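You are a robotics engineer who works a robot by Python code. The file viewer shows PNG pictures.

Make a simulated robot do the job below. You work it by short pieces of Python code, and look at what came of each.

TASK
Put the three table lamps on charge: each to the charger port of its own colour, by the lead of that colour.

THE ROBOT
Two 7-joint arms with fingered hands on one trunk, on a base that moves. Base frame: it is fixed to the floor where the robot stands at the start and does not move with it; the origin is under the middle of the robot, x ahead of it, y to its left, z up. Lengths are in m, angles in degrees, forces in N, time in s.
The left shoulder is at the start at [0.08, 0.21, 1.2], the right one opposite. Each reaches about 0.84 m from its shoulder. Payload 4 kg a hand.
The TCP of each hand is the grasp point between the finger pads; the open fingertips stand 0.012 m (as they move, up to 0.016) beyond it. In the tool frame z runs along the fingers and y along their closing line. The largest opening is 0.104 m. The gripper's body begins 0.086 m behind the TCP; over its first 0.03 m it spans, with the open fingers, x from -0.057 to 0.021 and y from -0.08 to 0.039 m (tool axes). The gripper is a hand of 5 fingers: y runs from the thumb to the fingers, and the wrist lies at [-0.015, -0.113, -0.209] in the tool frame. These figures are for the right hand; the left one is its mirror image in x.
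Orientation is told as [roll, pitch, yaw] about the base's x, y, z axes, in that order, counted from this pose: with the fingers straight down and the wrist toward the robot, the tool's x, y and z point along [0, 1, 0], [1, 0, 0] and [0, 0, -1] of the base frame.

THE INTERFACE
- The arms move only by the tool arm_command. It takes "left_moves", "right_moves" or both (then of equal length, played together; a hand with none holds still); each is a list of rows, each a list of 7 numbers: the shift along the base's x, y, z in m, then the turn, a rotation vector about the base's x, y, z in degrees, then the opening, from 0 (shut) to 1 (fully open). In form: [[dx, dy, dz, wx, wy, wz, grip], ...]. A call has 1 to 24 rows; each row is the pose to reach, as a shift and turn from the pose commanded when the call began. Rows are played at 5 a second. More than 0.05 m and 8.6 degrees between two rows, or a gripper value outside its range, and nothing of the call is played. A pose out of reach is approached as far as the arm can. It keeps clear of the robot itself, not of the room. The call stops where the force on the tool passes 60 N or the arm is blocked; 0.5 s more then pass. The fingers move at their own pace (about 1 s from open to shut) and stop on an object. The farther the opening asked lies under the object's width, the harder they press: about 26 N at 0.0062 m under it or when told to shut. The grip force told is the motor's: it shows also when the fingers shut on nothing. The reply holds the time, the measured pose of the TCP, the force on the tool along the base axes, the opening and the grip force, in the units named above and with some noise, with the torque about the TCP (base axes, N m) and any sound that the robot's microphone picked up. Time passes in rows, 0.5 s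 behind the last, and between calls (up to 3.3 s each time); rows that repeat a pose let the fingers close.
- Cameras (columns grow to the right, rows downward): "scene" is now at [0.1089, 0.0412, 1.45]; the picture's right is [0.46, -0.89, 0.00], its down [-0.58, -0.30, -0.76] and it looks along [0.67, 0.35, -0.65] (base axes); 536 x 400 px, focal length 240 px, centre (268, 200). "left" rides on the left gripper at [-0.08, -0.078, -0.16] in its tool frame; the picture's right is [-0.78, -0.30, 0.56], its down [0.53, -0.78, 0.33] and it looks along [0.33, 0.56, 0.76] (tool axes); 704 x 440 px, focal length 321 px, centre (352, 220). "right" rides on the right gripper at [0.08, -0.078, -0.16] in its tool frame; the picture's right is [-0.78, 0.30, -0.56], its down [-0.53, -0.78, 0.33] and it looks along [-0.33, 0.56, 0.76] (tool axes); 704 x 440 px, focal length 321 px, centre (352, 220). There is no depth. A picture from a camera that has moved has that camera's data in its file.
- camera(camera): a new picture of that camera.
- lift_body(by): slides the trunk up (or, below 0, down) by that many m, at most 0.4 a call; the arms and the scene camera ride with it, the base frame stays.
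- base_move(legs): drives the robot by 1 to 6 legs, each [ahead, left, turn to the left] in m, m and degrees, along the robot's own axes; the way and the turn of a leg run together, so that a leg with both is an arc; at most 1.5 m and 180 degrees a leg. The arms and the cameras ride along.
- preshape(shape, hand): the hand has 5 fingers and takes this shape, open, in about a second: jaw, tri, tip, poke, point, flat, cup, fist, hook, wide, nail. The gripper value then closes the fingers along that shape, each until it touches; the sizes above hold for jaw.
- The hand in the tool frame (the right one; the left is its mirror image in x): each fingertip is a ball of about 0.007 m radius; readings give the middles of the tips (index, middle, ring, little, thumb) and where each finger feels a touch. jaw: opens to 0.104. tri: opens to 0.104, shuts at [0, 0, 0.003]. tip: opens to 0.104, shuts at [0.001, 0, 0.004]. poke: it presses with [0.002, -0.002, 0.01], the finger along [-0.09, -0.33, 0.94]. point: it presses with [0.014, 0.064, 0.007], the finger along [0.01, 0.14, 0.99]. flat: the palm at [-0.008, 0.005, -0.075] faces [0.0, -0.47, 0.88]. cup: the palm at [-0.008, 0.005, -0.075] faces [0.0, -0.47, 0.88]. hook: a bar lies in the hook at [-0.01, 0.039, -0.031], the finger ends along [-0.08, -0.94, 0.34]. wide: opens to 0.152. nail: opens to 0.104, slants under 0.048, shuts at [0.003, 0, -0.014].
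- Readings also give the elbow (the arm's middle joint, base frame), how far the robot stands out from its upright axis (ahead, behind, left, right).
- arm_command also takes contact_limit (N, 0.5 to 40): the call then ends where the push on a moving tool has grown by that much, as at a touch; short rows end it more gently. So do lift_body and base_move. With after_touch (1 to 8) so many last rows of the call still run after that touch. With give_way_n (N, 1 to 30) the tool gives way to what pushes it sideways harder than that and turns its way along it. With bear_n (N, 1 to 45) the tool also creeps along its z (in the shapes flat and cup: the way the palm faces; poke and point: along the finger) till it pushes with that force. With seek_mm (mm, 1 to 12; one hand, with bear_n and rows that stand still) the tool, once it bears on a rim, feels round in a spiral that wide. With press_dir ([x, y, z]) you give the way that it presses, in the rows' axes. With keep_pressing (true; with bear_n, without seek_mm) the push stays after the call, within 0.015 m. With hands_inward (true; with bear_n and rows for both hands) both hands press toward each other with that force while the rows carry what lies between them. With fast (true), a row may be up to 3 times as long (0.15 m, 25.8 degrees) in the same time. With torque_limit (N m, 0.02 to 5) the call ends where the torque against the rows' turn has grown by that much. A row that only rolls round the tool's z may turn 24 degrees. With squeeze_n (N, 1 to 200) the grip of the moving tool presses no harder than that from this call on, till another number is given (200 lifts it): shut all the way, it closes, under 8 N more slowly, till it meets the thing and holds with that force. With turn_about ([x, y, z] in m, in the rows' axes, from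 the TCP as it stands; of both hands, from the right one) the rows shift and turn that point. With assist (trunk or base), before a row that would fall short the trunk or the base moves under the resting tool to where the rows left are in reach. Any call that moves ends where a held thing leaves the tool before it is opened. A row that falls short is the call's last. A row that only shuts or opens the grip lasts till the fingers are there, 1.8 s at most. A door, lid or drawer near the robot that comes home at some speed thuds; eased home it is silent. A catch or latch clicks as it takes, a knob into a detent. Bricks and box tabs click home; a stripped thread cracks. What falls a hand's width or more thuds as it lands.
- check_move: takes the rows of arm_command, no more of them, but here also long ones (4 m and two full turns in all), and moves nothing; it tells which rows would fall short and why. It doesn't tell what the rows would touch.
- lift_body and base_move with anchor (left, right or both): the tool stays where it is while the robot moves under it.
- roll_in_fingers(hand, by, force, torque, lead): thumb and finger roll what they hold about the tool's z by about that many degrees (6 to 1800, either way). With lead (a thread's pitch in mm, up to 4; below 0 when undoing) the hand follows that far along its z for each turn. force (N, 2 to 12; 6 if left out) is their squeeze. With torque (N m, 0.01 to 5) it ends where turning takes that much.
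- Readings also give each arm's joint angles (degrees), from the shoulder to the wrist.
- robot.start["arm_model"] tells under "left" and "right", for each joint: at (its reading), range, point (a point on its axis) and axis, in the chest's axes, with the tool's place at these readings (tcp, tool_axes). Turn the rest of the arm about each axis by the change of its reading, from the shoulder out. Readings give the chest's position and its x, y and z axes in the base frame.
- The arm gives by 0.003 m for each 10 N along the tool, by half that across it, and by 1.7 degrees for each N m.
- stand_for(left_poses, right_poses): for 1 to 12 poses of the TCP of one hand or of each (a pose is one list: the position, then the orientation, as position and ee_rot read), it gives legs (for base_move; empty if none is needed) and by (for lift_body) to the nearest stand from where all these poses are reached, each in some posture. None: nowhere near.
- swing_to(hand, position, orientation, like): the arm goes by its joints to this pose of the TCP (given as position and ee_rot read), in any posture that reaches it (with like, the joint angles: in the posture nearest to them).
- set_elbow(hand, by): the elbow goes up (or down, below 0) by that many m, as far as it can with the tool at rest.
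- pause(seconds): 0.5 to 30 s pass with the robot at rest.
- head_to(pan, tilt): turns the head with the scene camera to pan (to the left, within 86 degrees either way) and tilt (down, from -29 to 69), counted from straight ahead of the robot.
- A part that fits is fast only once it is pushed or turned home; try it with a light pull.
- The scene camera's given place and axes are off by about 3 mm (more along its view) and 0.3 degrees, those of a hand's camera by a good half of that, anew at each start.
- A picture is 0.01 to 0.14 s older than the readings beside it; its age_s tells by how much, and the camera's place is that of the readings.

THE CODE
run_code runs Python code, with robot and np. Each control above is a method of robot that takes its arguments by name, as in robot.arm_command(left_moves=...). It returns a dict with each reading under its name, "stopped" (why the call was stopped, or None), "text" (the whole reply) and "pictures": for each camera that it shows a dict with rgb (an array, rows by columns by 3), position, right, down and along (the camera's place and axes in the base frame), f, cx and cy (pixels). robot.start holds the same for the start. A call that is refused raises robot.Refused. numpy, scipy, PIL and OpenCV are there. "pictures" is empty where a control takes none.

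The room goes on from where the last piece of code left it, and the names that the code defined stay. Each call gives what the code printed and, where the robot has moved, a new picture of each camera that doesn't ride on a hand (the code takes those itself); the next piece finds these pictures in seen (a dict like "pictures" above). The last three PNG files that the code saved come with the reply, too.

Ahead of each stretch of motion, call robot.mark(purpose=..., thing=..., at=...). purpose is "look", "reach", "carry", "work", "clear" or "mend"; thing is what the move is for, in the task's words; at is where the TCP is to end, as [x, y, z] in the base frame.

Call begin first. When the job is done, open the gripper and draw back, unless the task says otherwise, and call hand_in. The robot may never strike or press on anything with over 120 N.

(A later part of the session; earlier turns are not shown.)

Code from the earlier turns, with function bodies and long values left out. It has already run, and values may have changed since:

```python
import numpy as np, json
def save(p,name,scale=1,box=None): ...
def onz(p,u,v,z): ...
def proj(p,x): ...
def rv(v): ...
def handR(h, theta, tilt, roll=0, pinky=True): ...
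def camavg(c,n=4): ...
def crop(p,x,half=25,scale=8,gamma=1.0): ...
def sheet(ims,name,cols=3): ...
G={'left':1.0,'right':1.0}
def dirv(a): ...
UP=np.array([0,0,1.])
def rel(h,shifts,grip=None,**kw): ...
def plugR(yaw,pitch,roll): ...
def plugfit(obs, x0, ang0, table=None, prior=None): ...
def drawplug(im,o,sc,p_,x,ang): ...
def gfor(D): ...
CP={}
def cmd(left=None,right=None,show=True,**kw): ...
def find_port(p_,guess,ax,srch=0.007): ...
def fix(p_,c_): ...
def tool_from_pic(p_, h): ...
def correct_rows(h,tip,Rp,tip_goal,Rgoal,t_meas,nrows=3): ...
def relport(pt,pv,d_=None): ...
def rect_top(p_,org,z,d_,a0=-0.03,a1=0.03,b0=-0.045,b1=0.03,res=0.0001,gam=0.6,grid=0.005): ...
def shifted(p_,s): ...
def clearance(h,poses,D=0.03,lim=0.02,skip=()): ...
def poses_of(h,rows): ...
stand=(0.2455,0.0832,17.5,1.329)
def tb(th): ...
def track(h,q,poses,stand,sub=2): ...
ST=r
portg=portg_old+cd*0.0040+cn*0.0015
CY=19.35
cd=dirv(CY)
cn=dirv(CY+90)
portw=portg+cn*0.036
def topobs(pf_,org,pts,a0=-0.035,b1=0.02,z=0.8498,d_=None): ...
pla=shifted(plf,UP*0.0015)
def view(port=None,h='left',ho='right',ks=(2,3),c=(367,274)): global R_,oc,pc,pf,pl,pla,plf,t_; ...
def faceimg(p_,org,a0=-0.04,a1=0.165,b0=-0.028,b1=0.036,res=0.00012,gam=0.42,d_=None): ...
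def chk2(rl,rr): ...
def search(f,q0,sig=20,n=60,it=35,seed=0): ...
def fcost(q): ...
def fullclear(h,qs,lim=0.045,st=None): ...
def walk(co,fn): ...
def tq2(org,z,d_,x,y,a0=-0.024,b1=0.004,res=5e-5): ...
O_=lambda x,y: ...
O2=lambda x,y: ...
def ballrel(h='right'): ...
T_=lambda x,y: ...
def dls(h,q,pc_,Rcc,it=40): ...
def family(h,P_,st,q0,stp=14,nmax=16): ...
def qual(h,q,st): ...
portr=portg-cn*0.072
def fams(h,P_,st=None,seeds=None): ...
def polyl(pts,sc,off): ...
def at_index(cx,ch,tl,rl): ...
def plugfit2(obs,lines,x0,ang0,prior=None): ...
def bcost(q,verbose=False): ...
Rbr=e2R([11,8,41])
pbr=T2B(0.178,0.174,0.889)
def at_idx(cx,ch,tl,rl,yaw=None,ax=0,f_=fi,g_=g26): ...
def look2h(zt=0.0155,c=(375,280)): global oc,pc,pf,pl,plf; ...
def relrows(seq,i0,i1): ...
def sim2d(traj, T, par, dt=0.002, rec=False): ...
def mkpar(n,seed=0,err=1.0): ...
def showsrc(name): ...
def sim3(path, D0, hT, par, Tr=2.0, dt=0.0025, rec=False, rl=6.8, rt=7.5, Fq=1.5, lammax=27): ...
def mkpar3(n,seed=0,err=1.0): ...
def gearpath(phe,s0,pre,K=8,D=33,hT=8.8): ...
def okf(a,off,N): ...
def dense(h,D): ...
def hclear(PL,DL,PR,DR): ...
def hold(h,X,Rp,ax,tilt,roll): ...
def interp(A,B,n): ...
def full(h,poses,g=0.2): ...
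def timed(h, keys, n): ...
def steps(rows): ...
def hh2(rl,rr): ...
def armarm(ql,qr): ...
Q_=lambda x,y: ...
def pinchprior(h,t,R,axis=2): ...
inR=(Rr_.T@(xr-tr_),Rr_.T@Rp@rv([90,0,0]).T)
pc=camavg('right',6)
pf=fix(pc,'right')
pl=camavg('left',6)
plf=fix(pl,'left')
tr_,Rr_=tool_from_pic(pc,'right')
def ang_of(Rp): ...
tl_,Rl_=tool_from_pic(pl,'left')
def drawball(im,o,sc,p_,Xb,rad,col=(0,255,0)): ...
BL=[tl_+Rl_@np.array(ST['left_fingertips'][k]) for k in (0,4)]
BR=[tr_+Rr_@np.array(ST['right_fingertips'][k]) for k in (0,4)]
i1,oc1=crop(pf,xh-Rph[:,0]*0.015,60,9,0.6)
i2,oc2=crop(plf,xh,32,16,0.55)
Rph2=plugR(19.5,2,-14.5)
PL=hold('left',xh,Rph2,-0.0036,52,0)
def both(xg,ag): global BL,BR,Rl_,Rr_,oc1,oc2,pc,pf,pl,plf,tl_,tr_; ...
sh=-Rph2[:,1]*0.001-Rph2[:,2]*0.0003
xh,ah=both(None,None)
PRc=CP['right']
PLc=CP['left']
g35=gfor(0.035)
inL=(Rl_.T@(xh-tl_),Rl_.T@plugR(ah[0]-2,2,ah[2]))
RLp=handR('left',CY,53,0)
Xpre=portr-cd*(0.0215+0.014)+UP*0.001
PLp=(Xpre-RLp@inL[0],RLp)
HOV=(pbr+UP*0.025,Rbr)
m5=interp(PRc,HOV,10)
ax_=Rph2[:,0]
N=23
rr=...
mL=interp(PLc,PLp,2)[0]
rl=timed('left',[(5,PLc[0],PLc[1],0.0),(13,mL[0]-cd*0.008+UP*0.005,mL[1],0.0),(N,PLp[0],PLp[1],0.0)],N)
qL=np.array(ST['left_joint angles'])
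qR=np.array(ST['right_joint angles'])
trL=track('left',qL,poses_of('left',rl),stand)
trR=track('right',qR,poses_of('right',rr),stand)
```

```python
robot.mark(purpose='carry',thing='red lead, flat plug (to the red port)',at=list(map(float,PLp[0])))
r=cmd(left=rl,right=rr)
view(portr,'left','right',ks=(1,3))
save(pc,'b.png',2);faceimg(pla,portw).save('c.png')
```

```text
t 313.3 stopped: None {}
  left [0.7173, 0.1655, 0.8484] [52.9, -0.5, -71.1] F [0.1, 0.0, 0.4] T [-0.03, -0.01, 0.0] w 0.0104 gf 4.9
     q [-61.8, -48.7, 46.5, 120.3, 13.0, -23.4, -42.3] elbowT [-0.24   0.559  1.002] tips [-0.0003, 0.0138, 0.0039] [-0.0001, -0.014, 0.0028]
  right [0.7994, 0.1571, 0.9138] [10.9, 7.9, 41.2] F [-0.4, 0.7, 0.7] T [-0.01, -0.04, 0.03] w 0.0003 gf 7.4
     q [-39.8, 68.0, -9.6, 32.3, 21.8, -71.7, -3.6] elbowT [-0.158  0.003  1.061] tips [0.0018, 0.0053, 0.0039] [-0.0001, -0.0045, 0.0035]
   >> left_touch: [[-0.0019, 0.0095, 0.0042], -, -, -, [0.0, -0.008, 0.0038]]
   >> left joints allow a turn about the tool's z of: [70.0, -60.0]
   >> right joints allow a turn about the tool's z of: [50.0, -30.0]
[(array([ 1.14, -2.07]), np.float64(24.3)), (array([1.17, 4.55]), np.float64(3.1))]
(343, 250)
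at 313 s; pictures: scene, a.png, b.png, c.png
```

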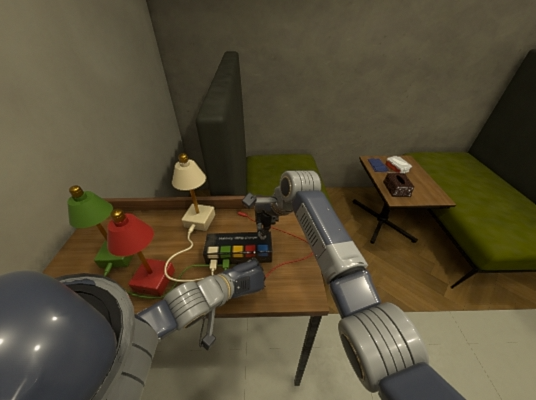

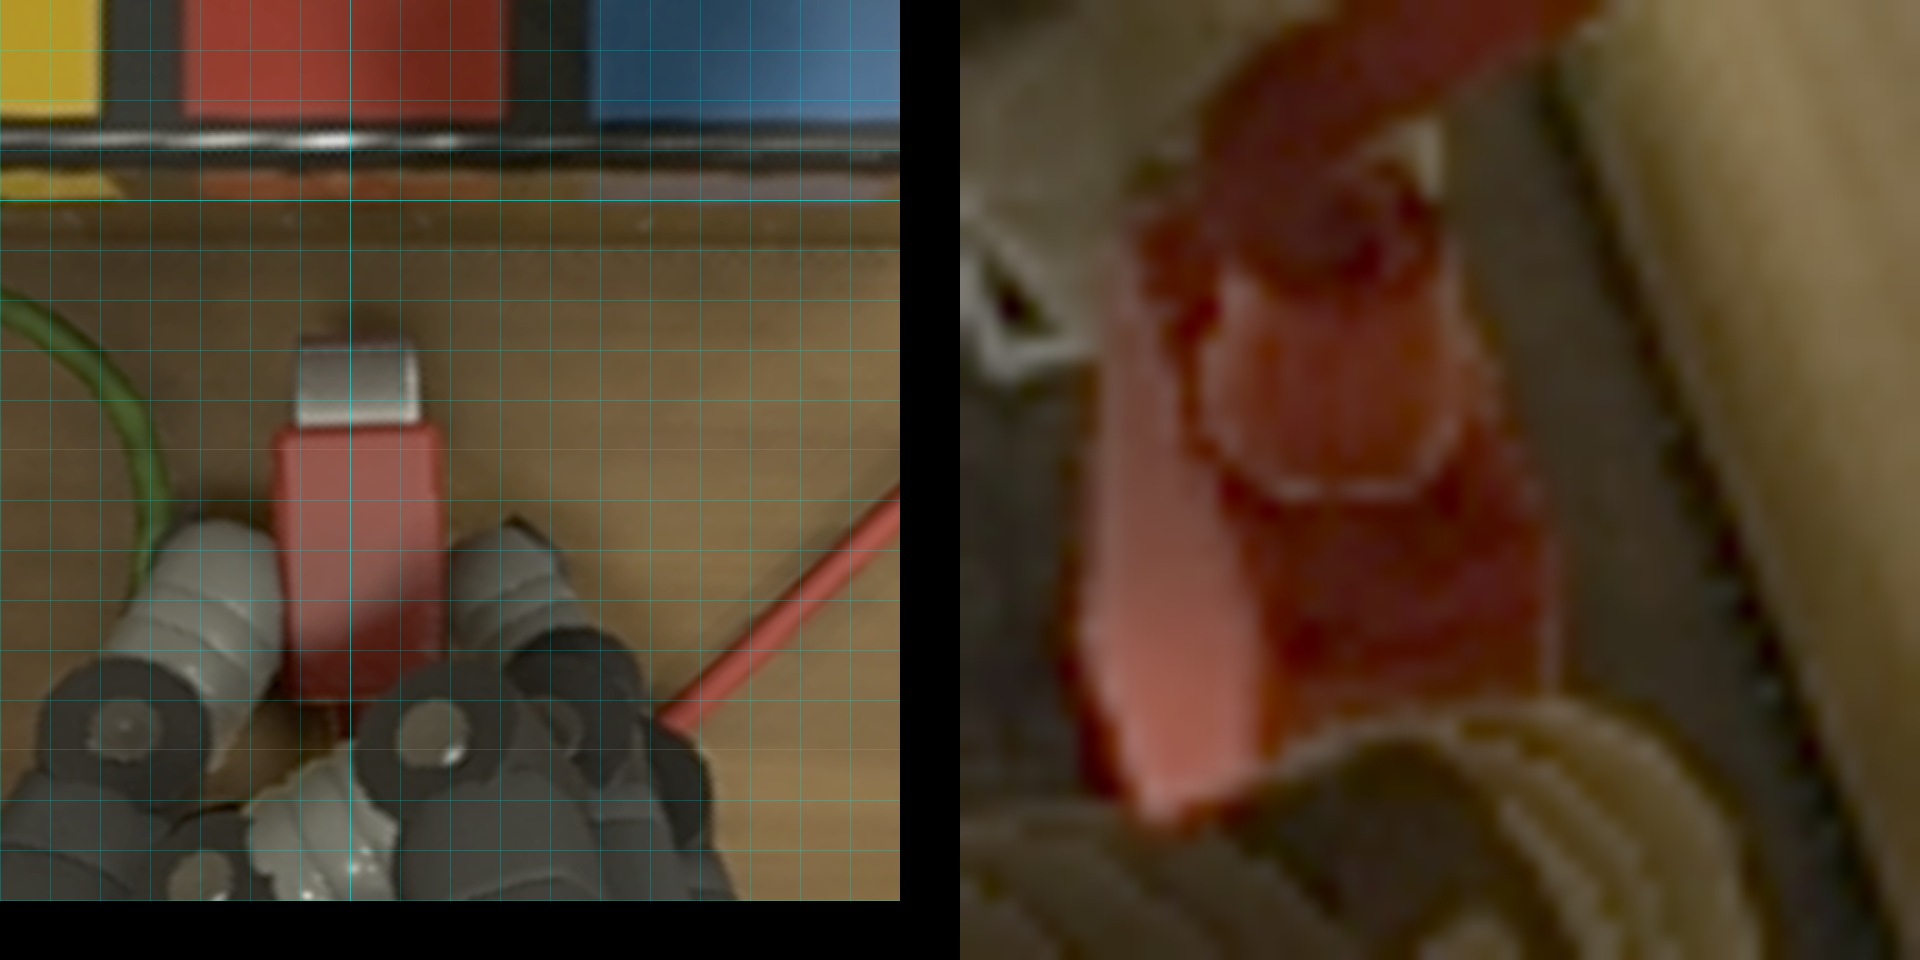

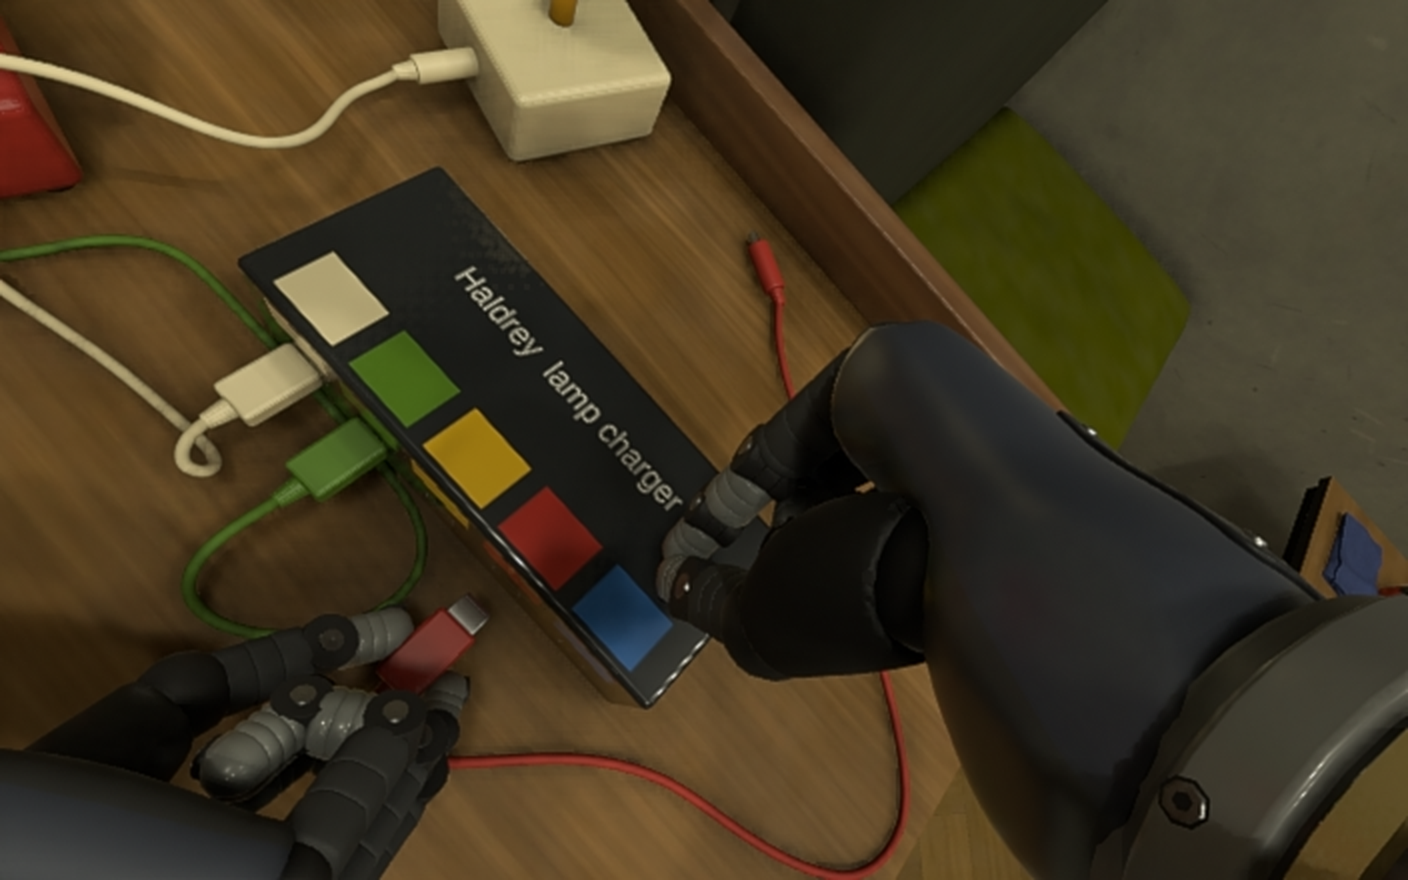

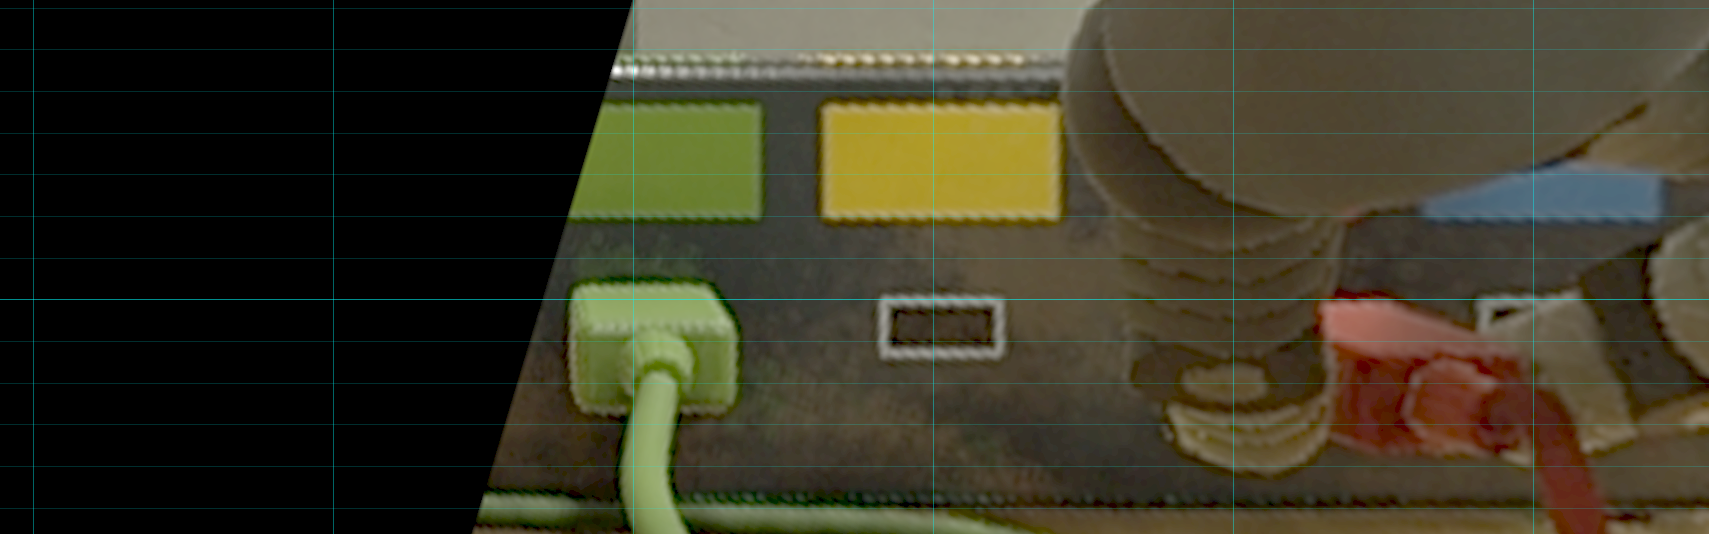

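```python
ab=find_port(plf,portg-cn*0.036,-cn,0.008)[1];print(ab)
dsh=UP*(-ab[1]/1e3)+cn*((ab[0]-0.85)/1e3)
pla=shifted(plf,dsh);t_=tool_from_pic(pl,'left')[0]+dsh;R_=tool_from_pic(pl,'left')[1]
portR=portr-cn*0.00085-cd*0.001
top=topobs(pf,portr,dict(ftl=(279,427),ftr=(438,424),rtl=(289,700),mtl=(301,341),mtr=(414,338),stl=(297,423),str=(419,421)))
Q_=lambda x,y:(343+(x-960)/20,250+y/20)
obs=top+[(pla,'rtr',Q_(1130,222)),(pla,'rtl',Q_(1260,632)),(pla,'rbl',Q_(1558,545)),(pla,'ftr',Q_(1075,630))]
xp,ap,res=plugfit(obs,Xpre,(CY,0,0));print(ap,res)
Rp=plugR(*ap);tip=xp+Rp[:,0]*0.0215;print(relport(tip,portR))
print([(Rp.T@(t_+R_@np.array(ST['left_fingertips'][k])-xp)*1e3).round(1) for k in (0,4)])
im,oc=crop(pla,(367,274),24,22,0.5);im2=im.copy();drawplug(im,np.array(oc),22,pla,xp,ap);sheet([im2,im],'a.png')
```

```text
[ 1.14 -2.07]
[21.34803704  2.17514477  0.39723107] [ 0.3 -0.1  0.3 -0.7  0.6 -0.3 -0.5  0.4 -0.7 -0.  -0.1  0.4 -0.  -0.1 -1.  -1.5  0.   0.4  0.9  0.9 -0.2 -0.3]
[-13.18   0.32   2.24]
[array([ -3.8, -12.9,   0.2]), array([-3.4, 15. ,  0.6])]
at 313 s; pictures: none, as the robot has not moved
```

View a.png

```text
The path a.png is not an absolute path, it should start with `/`. Maybe you meant /a.png?
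```

```python
im2.save('a.png');im.save('b.png');import os;print(os.getcwd())
```

```text
/workdir/runs/start0
at 313 s; pictures: a.png, b.png
```

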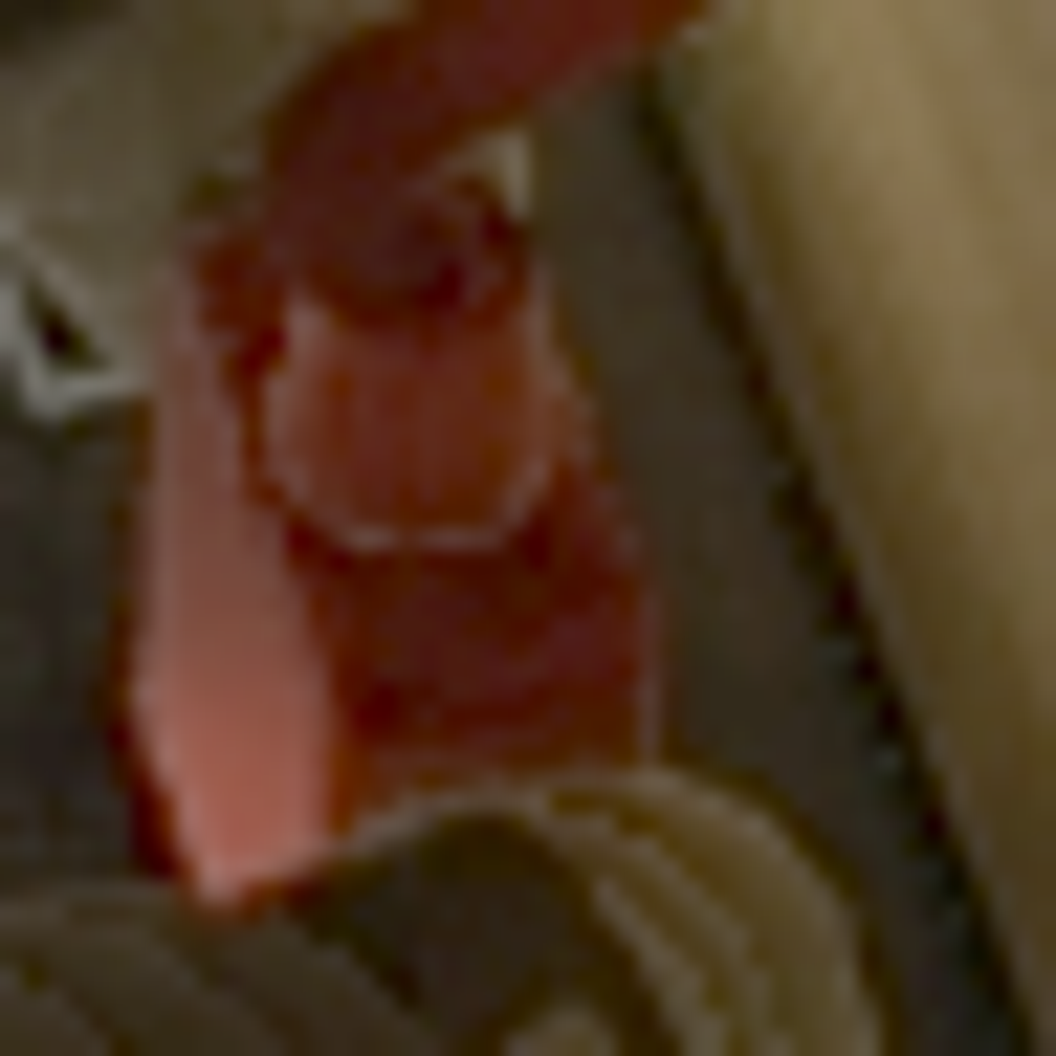

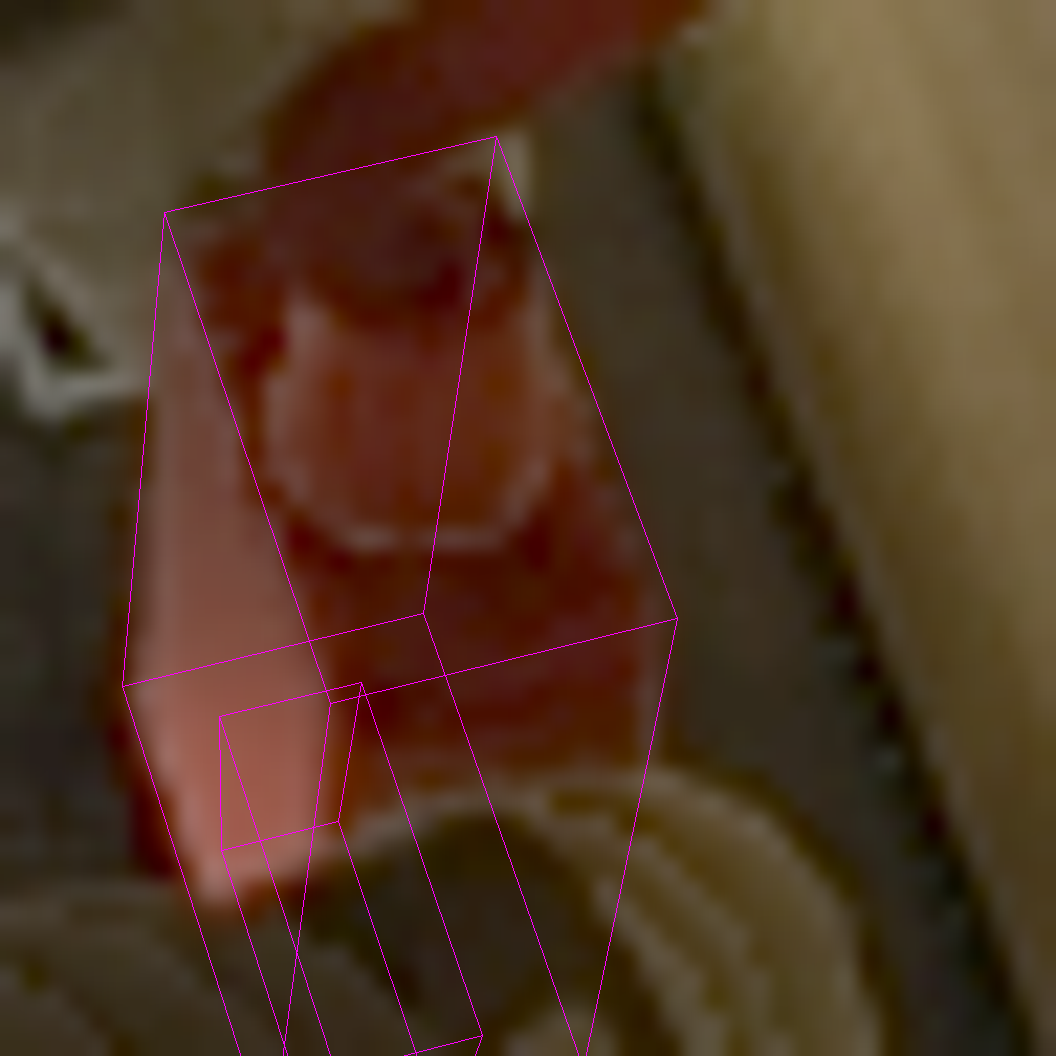

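```python
rl=correct_rows('left',tip,Rp,portR-cd*0.0025,plugR(CY,0.3,0),t_,4)
rr=timed('right',[(4,pbr+UP*0.006,Rbr,0.0)],4);print(np.round(rl[-1],4))
robot.mark(purpose='carry',thing='red lead, flat plug (to the red port)',at=list(map(float,t_+np.array(rl[-1][:3]))))
inL=(R_.T@(xp-t_),R_.T@Rp)
r=cmd(left=rl,right=rr)
def viewr():
    global pl,plf,pc,pf,pla,t_,R_,oc,xp,ap,Rp
    pl=camavg('left',6);plf=fix(pl,'left');pc=camavg('right',6);pf=fix(pc,'right');t_,R_=tool_from_pic(pl,'left')
    ab=find_port(plf,portg-cn*0.036,-cn,0.008)[1:];print(ab);ab=ab[0]
    dsh=UP*(-ab[1]/1e3)+cn*((ab[0]-0.85)/1e3);pla=shifted(plf,dsh);t_=t_+dsh
    xp=t_+R_@inL[0];Rp=R_@inL[1];ap=ang_of(Rp);print('pred',relport(xp+Rp[:,0]*0.0215,portR),ap)
    rect_top(pf,portr,0.8498,cd,a0=-0.035,a1=0.055,b0=-0.07,b1=0.02,res=0.0001,gam=0.7).save('a.png')
    im,oc=crop(pla,(367,274),24,22,0.5);drawplug(im,np.array(oc),22,pla,xp,ap).save('b.png')
viewr()
```

```text
[ 0.0099  0.0042 -0.0013 -1.0245  1.6201 -2.0064  0.    ]
t 314.4 stopped: None {}
  left [0.7291, 0.1704, 0.8477] [50.9, -0.4, -72.8] F [0.1, -0.5, 0.4] T [-0.03, -0.01, 0.0] w 0.0104 gf 5.3
     q [-68.9, -52.9, 51.6, 118.5, 19.8, -22.9, -41.5] elbowT [-0.211  0.568  1.017] tips [-0.0003, 0.0138, 0.0039] [-0.0001, -0.014, 0.0028]
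  right [0.8012, 0.1586, 0.8944] [11.0, 7.9, 41.2] F [-0.9, -0.2, -0.3] T [0.03, -0.02, 0.03] w 0.0003 gf 7.2
     q [-40.0, 67.0, -9.5, 30.6, 21.9, -69.1, -4.4] elbowT [-0.162  0.003  1.055] tips [0.0017, 0.0041, 0.0047] [0.0001, -0.0056, 0.0039]
   >> left_touch: [[-0.0018, 0.0089, 0.0043], -, -, -, [-0.0003, -0.0084, 0.0034]]
   >> left joints allow a turn about the tool's z of: [70.0, -70.0]
   >> right joints allow a turn about the tool's z of: [50.0, -20.0]
(array([ 0.75, -2.3 ]), np.float64(17.7))
pred [-3.42  0.24  0.51] [19.63268173  0.1718197   0.51921172]
at 314 s; pictures: scene, a.png, b.png
```

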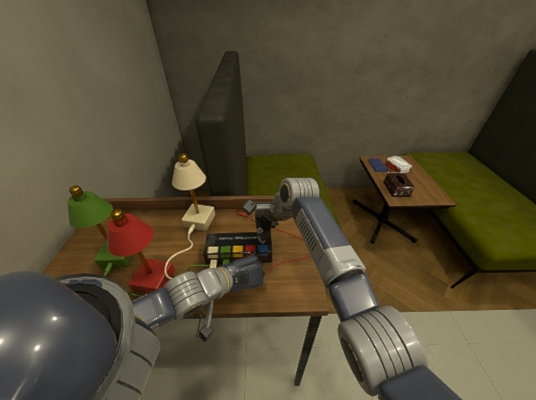

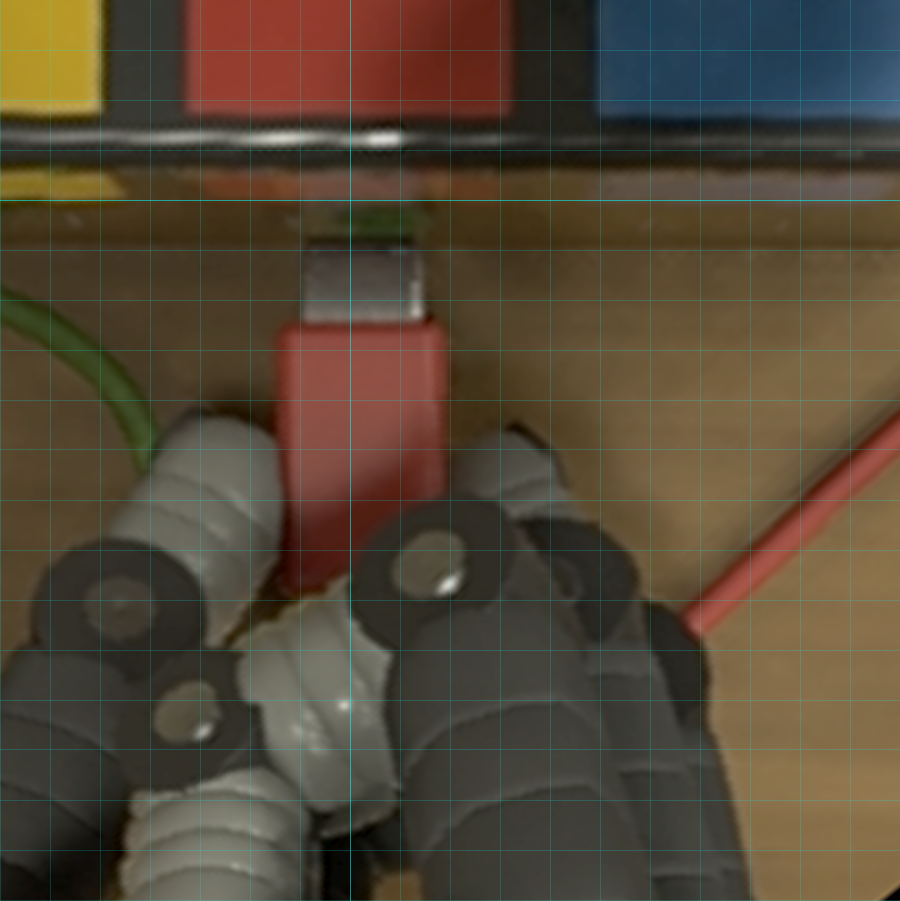

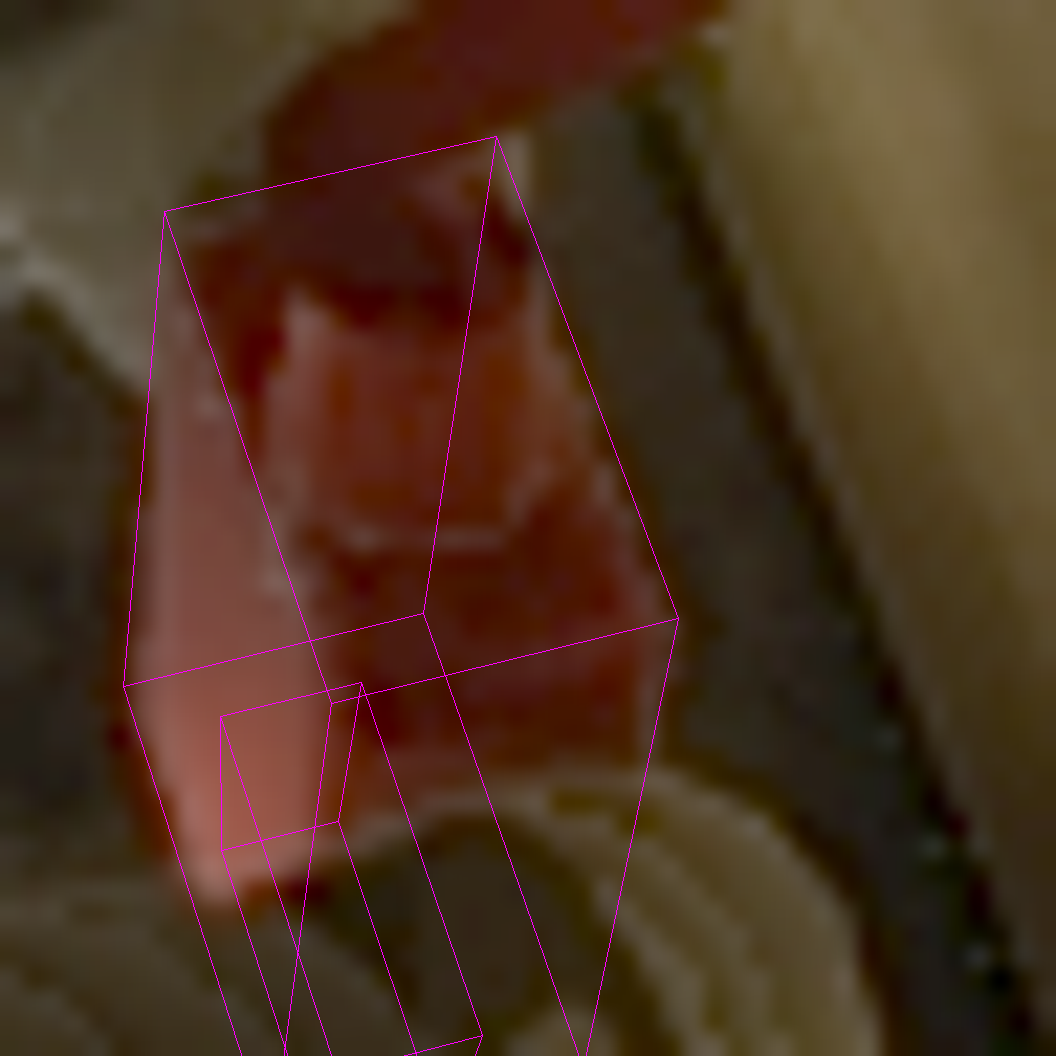

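```python
robot.mark(purpose='work',thing='red lead, flat plug into the red port',at=list(map(float,CP['left'][0]+cd*0.014)))
r=rel('left',[cd*0.002-UP*0.0004,cd*0.004-UP*0.0004,cd*0.0056-UP*0.0004],grip=0.0,contact_limit=4,squeeze_n=9)
viewr()
```

```text
t 315.3 stopped: None {}
  left [0.7319, 0.1713, 0.846] [50.8, -0.5, -72.8] F [-2.7, -0.9, -0.5] T [-0.01, 0.01, 0.0] w 0.0103 gf 8.6
     q [-69.9, -53.1, 52.4, 117.7, 20.5, -22.5, -41.4] elbowT [-0.208  0.572  1.021] tips [-0.0013, 0.0132, 0.0044] [0.0005, -0.0134, 0.0039]
   >> left_touch: [[-0.0013, 0.0093, 0.0041], -, -, -, [0.0003, -0.0088, 0.0027]]
   >> left joints allow a turn about the tool's z of: [70.0, -70.0]
(array([ 1.07, -2.09]), np.float64(17.1))
pred [-0.1   0.93 -0.42] [19.62735178  0.0517206   0.52528258]
at 315 s; pictures: scene, a.png, b.png
```

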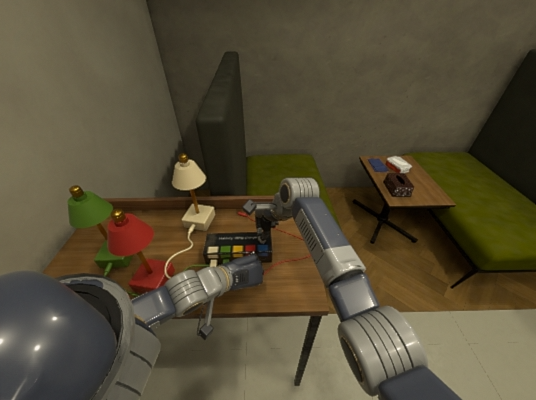

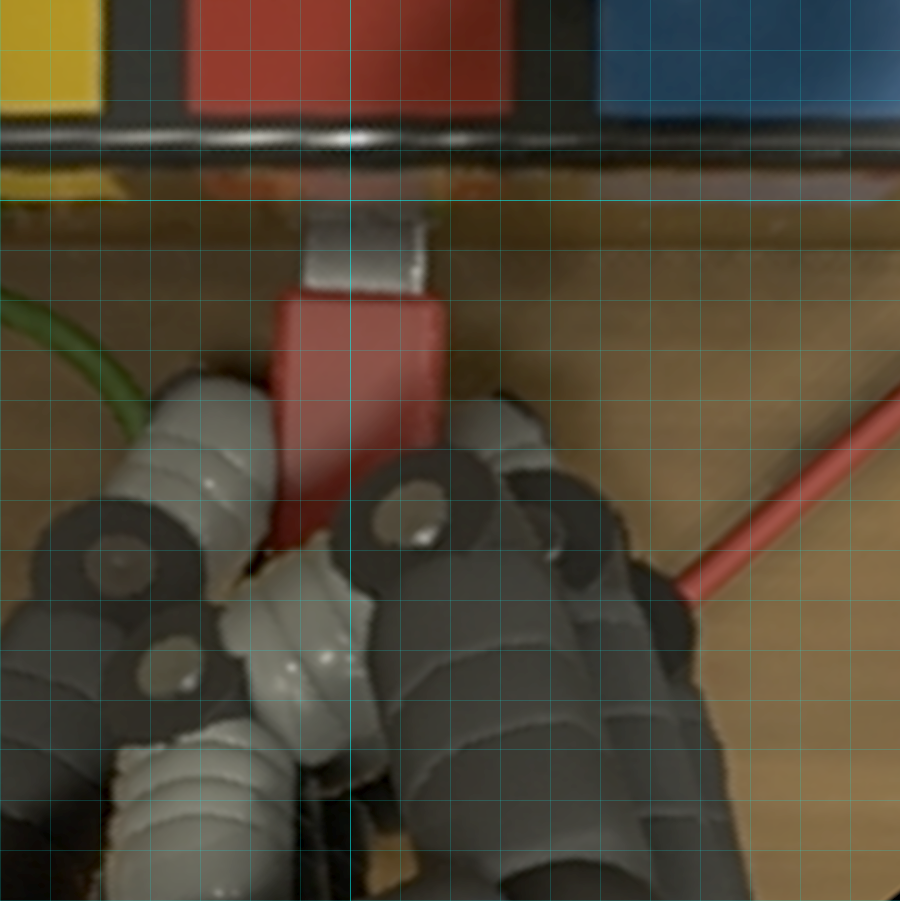

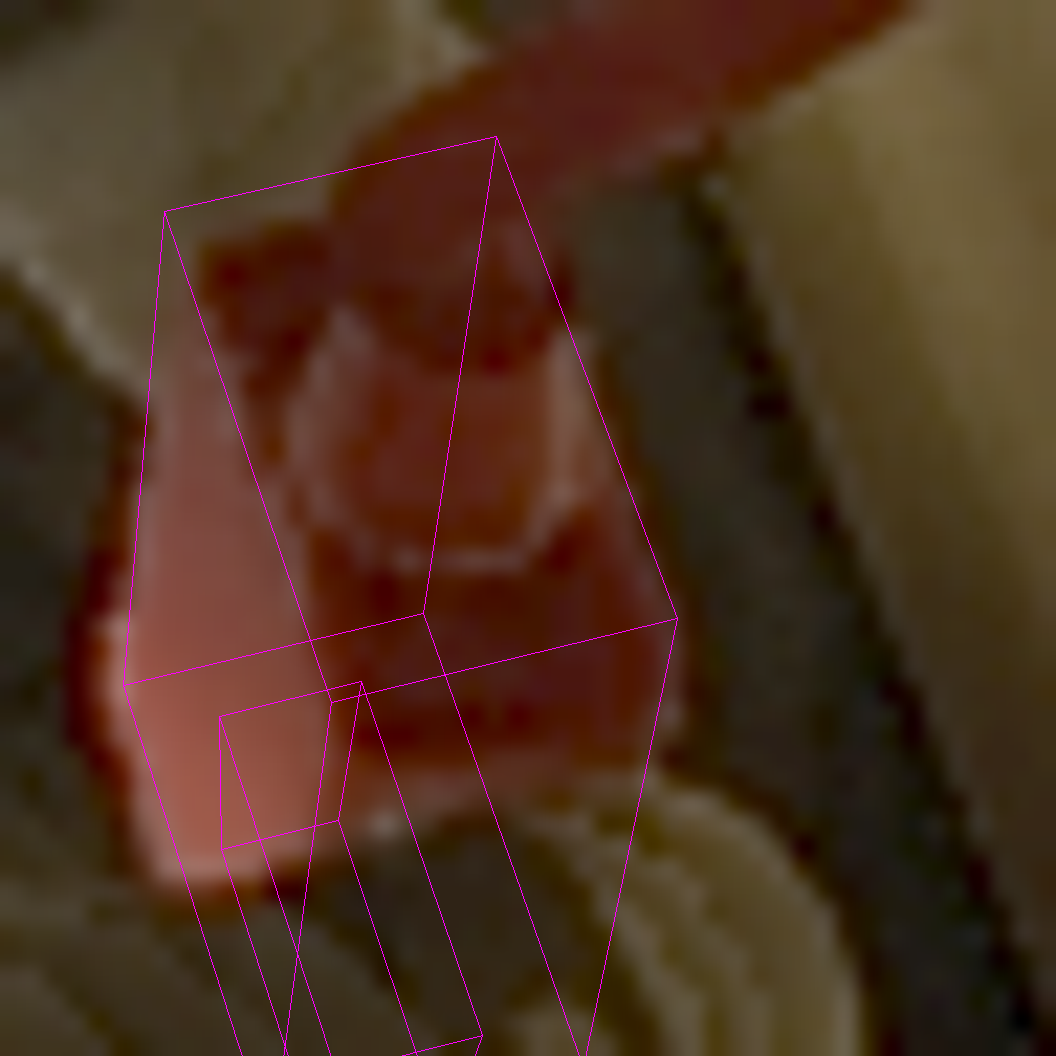

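```python
def topxy(x,y,z): 
    u=proj(pf,np.r_[portr[:2],0.8498]-cn*(-0.035+x*1e-4)+cd*(0.02-y*1e-4));return relport(onz(pf,u[0],u[1],z),portr)
print('cam',relport(np.array(pf['position']),portr))
print([topxy(x,110,0.8774) for x in (104,187,513,598)])
i1=rect_top(pf,portr,0.847,cd,a0=-0.016,a1=0.018,b0=-0.024,b1=0.008,res=0.00003,gam=0.5,grid=0.002);i1.save('a.png')
faceimg(pla,portr,a0=-0.05,a1=0.05,b0=-0.026,b1=0.02,res=0.00006,gam=0.5).save('b.png')
ps=camavg('scene',10);crop(ps,portr,22,24,0.7)[0].save('c.png')
```

```text
cam [-35.9   -9.53 230.14]
[array([ 3.44, 20.39, 32.38]), array([ 3.45, 13.18, 32.38]), array([  3.47, -15.44,  32.38]), array([  3.48, -22.97,  32.38])]
at 315 s; pictures: a.png, b.png, c.png
```

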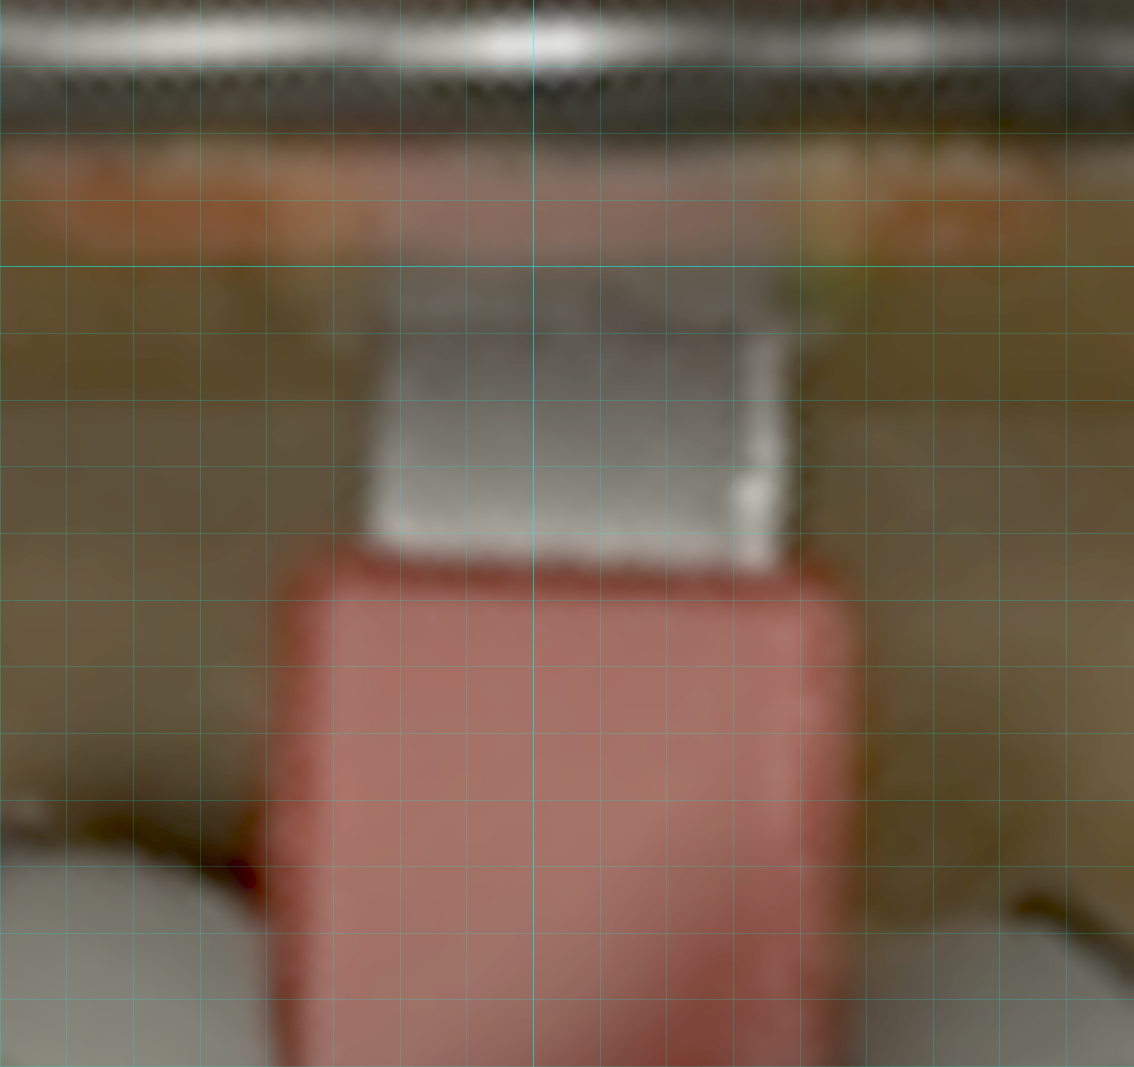

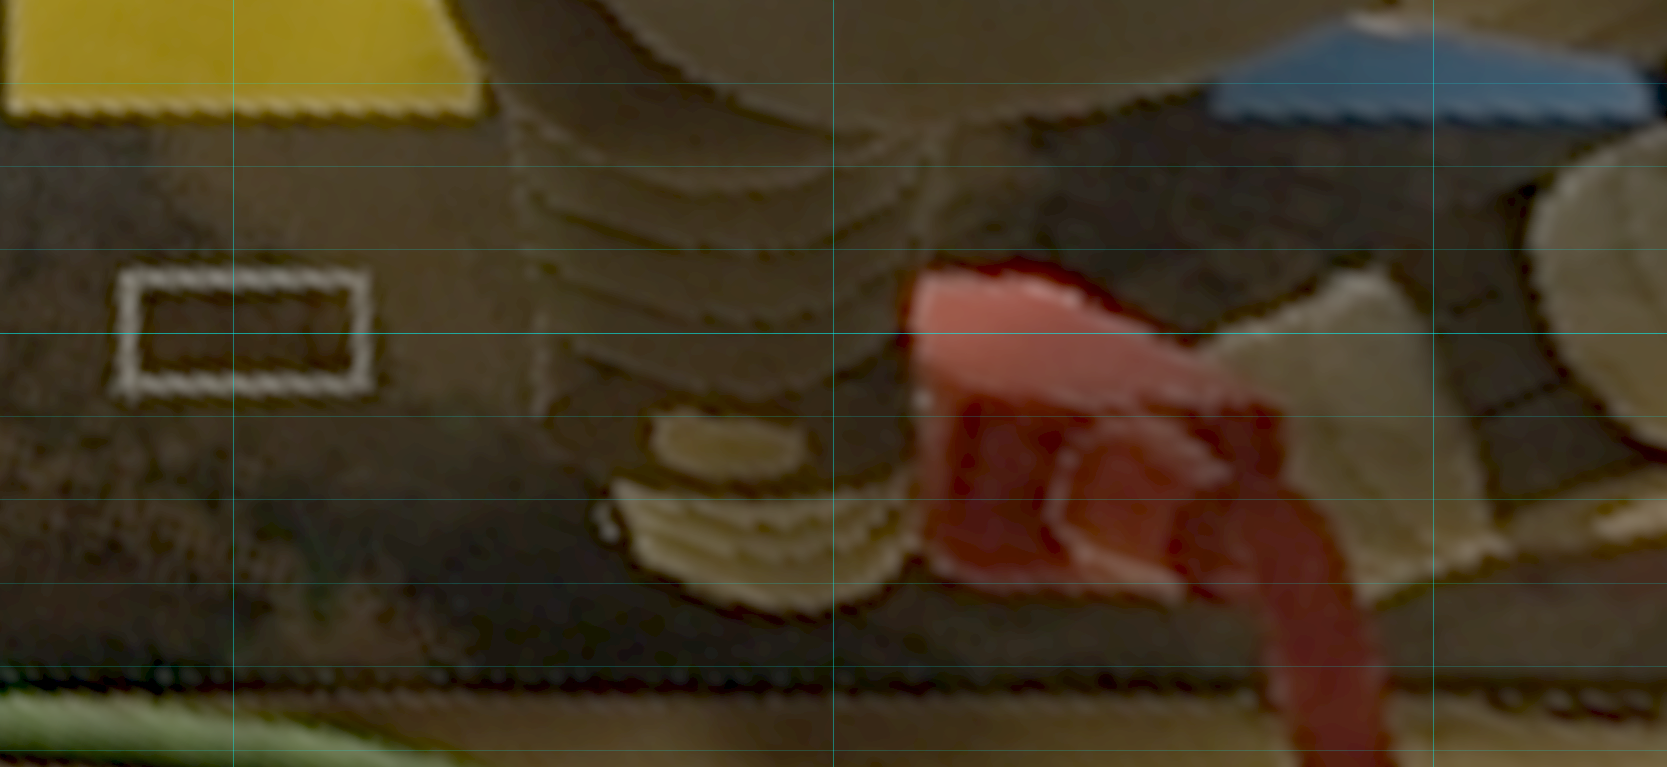

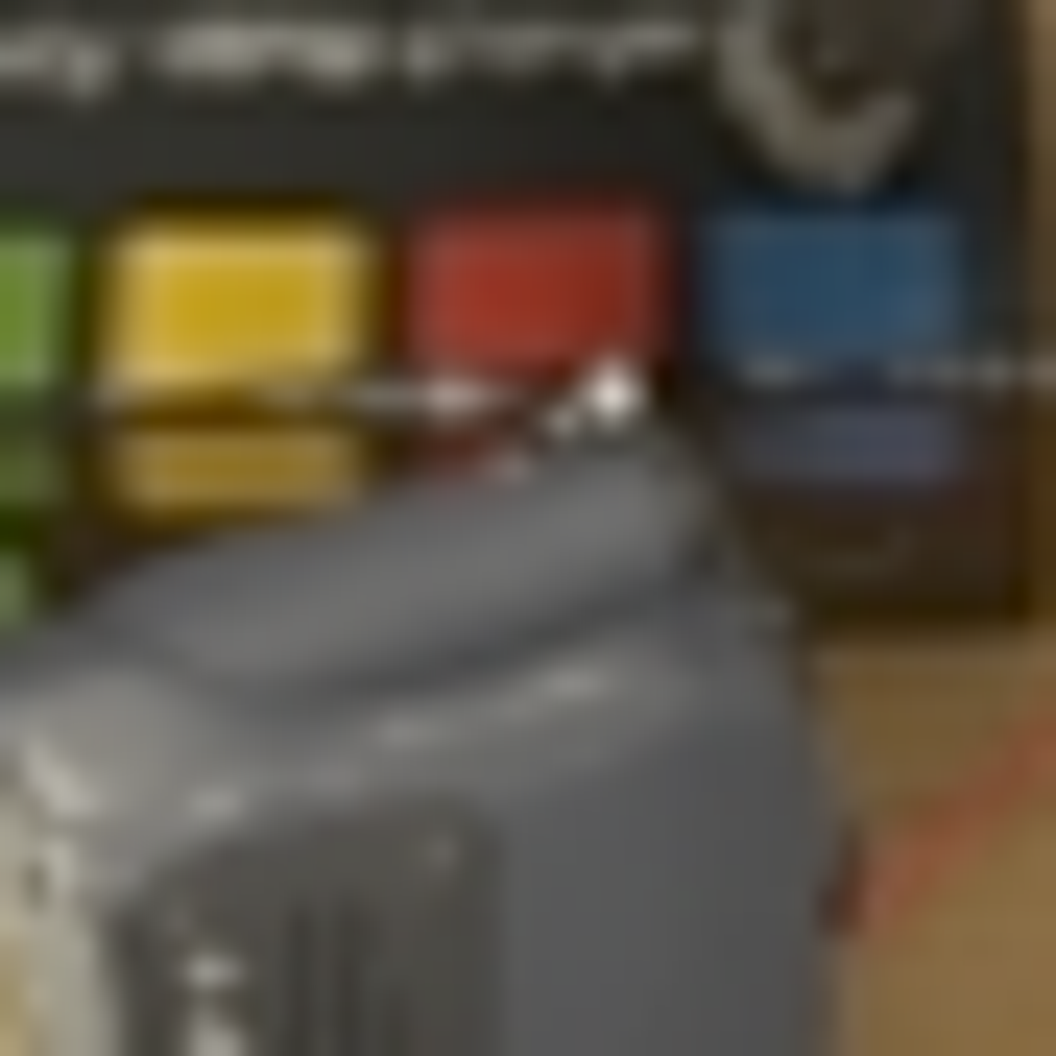

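```python
portR=portr-cn*0.0012-cd*0.0009
def faceobs(pts,a0=-0.05,b1=0.02,res=0.00006):
    return [(pla,nm,tuple(proj(pla,portr-cn*(a0+x*res)+UP*(b1-y*res)))) for nm,(x,y) in pts.items()]
top=topobs(pf,portr,dict(ftl=(282,291),ftr=(442,298),stl=(303,289),str=(424,294)))
Q_=lambda x,y:(343+x/22,250+y/22)
obs=top+[(pla,'rtr',Q_(190,232)),(pla,'rtl',Q_(352,715)),(pla,'rbl',Q_(697,635)),(pla,'ftr',Q_(88,650))]
xp,ap,res=plugfit(obs,xp,ap);print(ap,res)
Rp=plugR(*ap);tip=xp+Rp[:,0]*0.0215;print(relport(tip,portR))
im,oc=crop(pla,(367,274),24,22,0.5);drawplug(im,np.array(oc),22,pla,xp,ap).save('b.png')
```

```text
[16.1166004   2.58464487 -0.22918107] [ 0.7 -0.1 -0.1 -0.5 -0.1  0.2 -0.6  0.1 -0.3 -0.8  0.2  0.3  0.1  0.2 -0.  -0. ]
[-0.12 -0.45  0.66]
at 315 s; pictures: b.png
```

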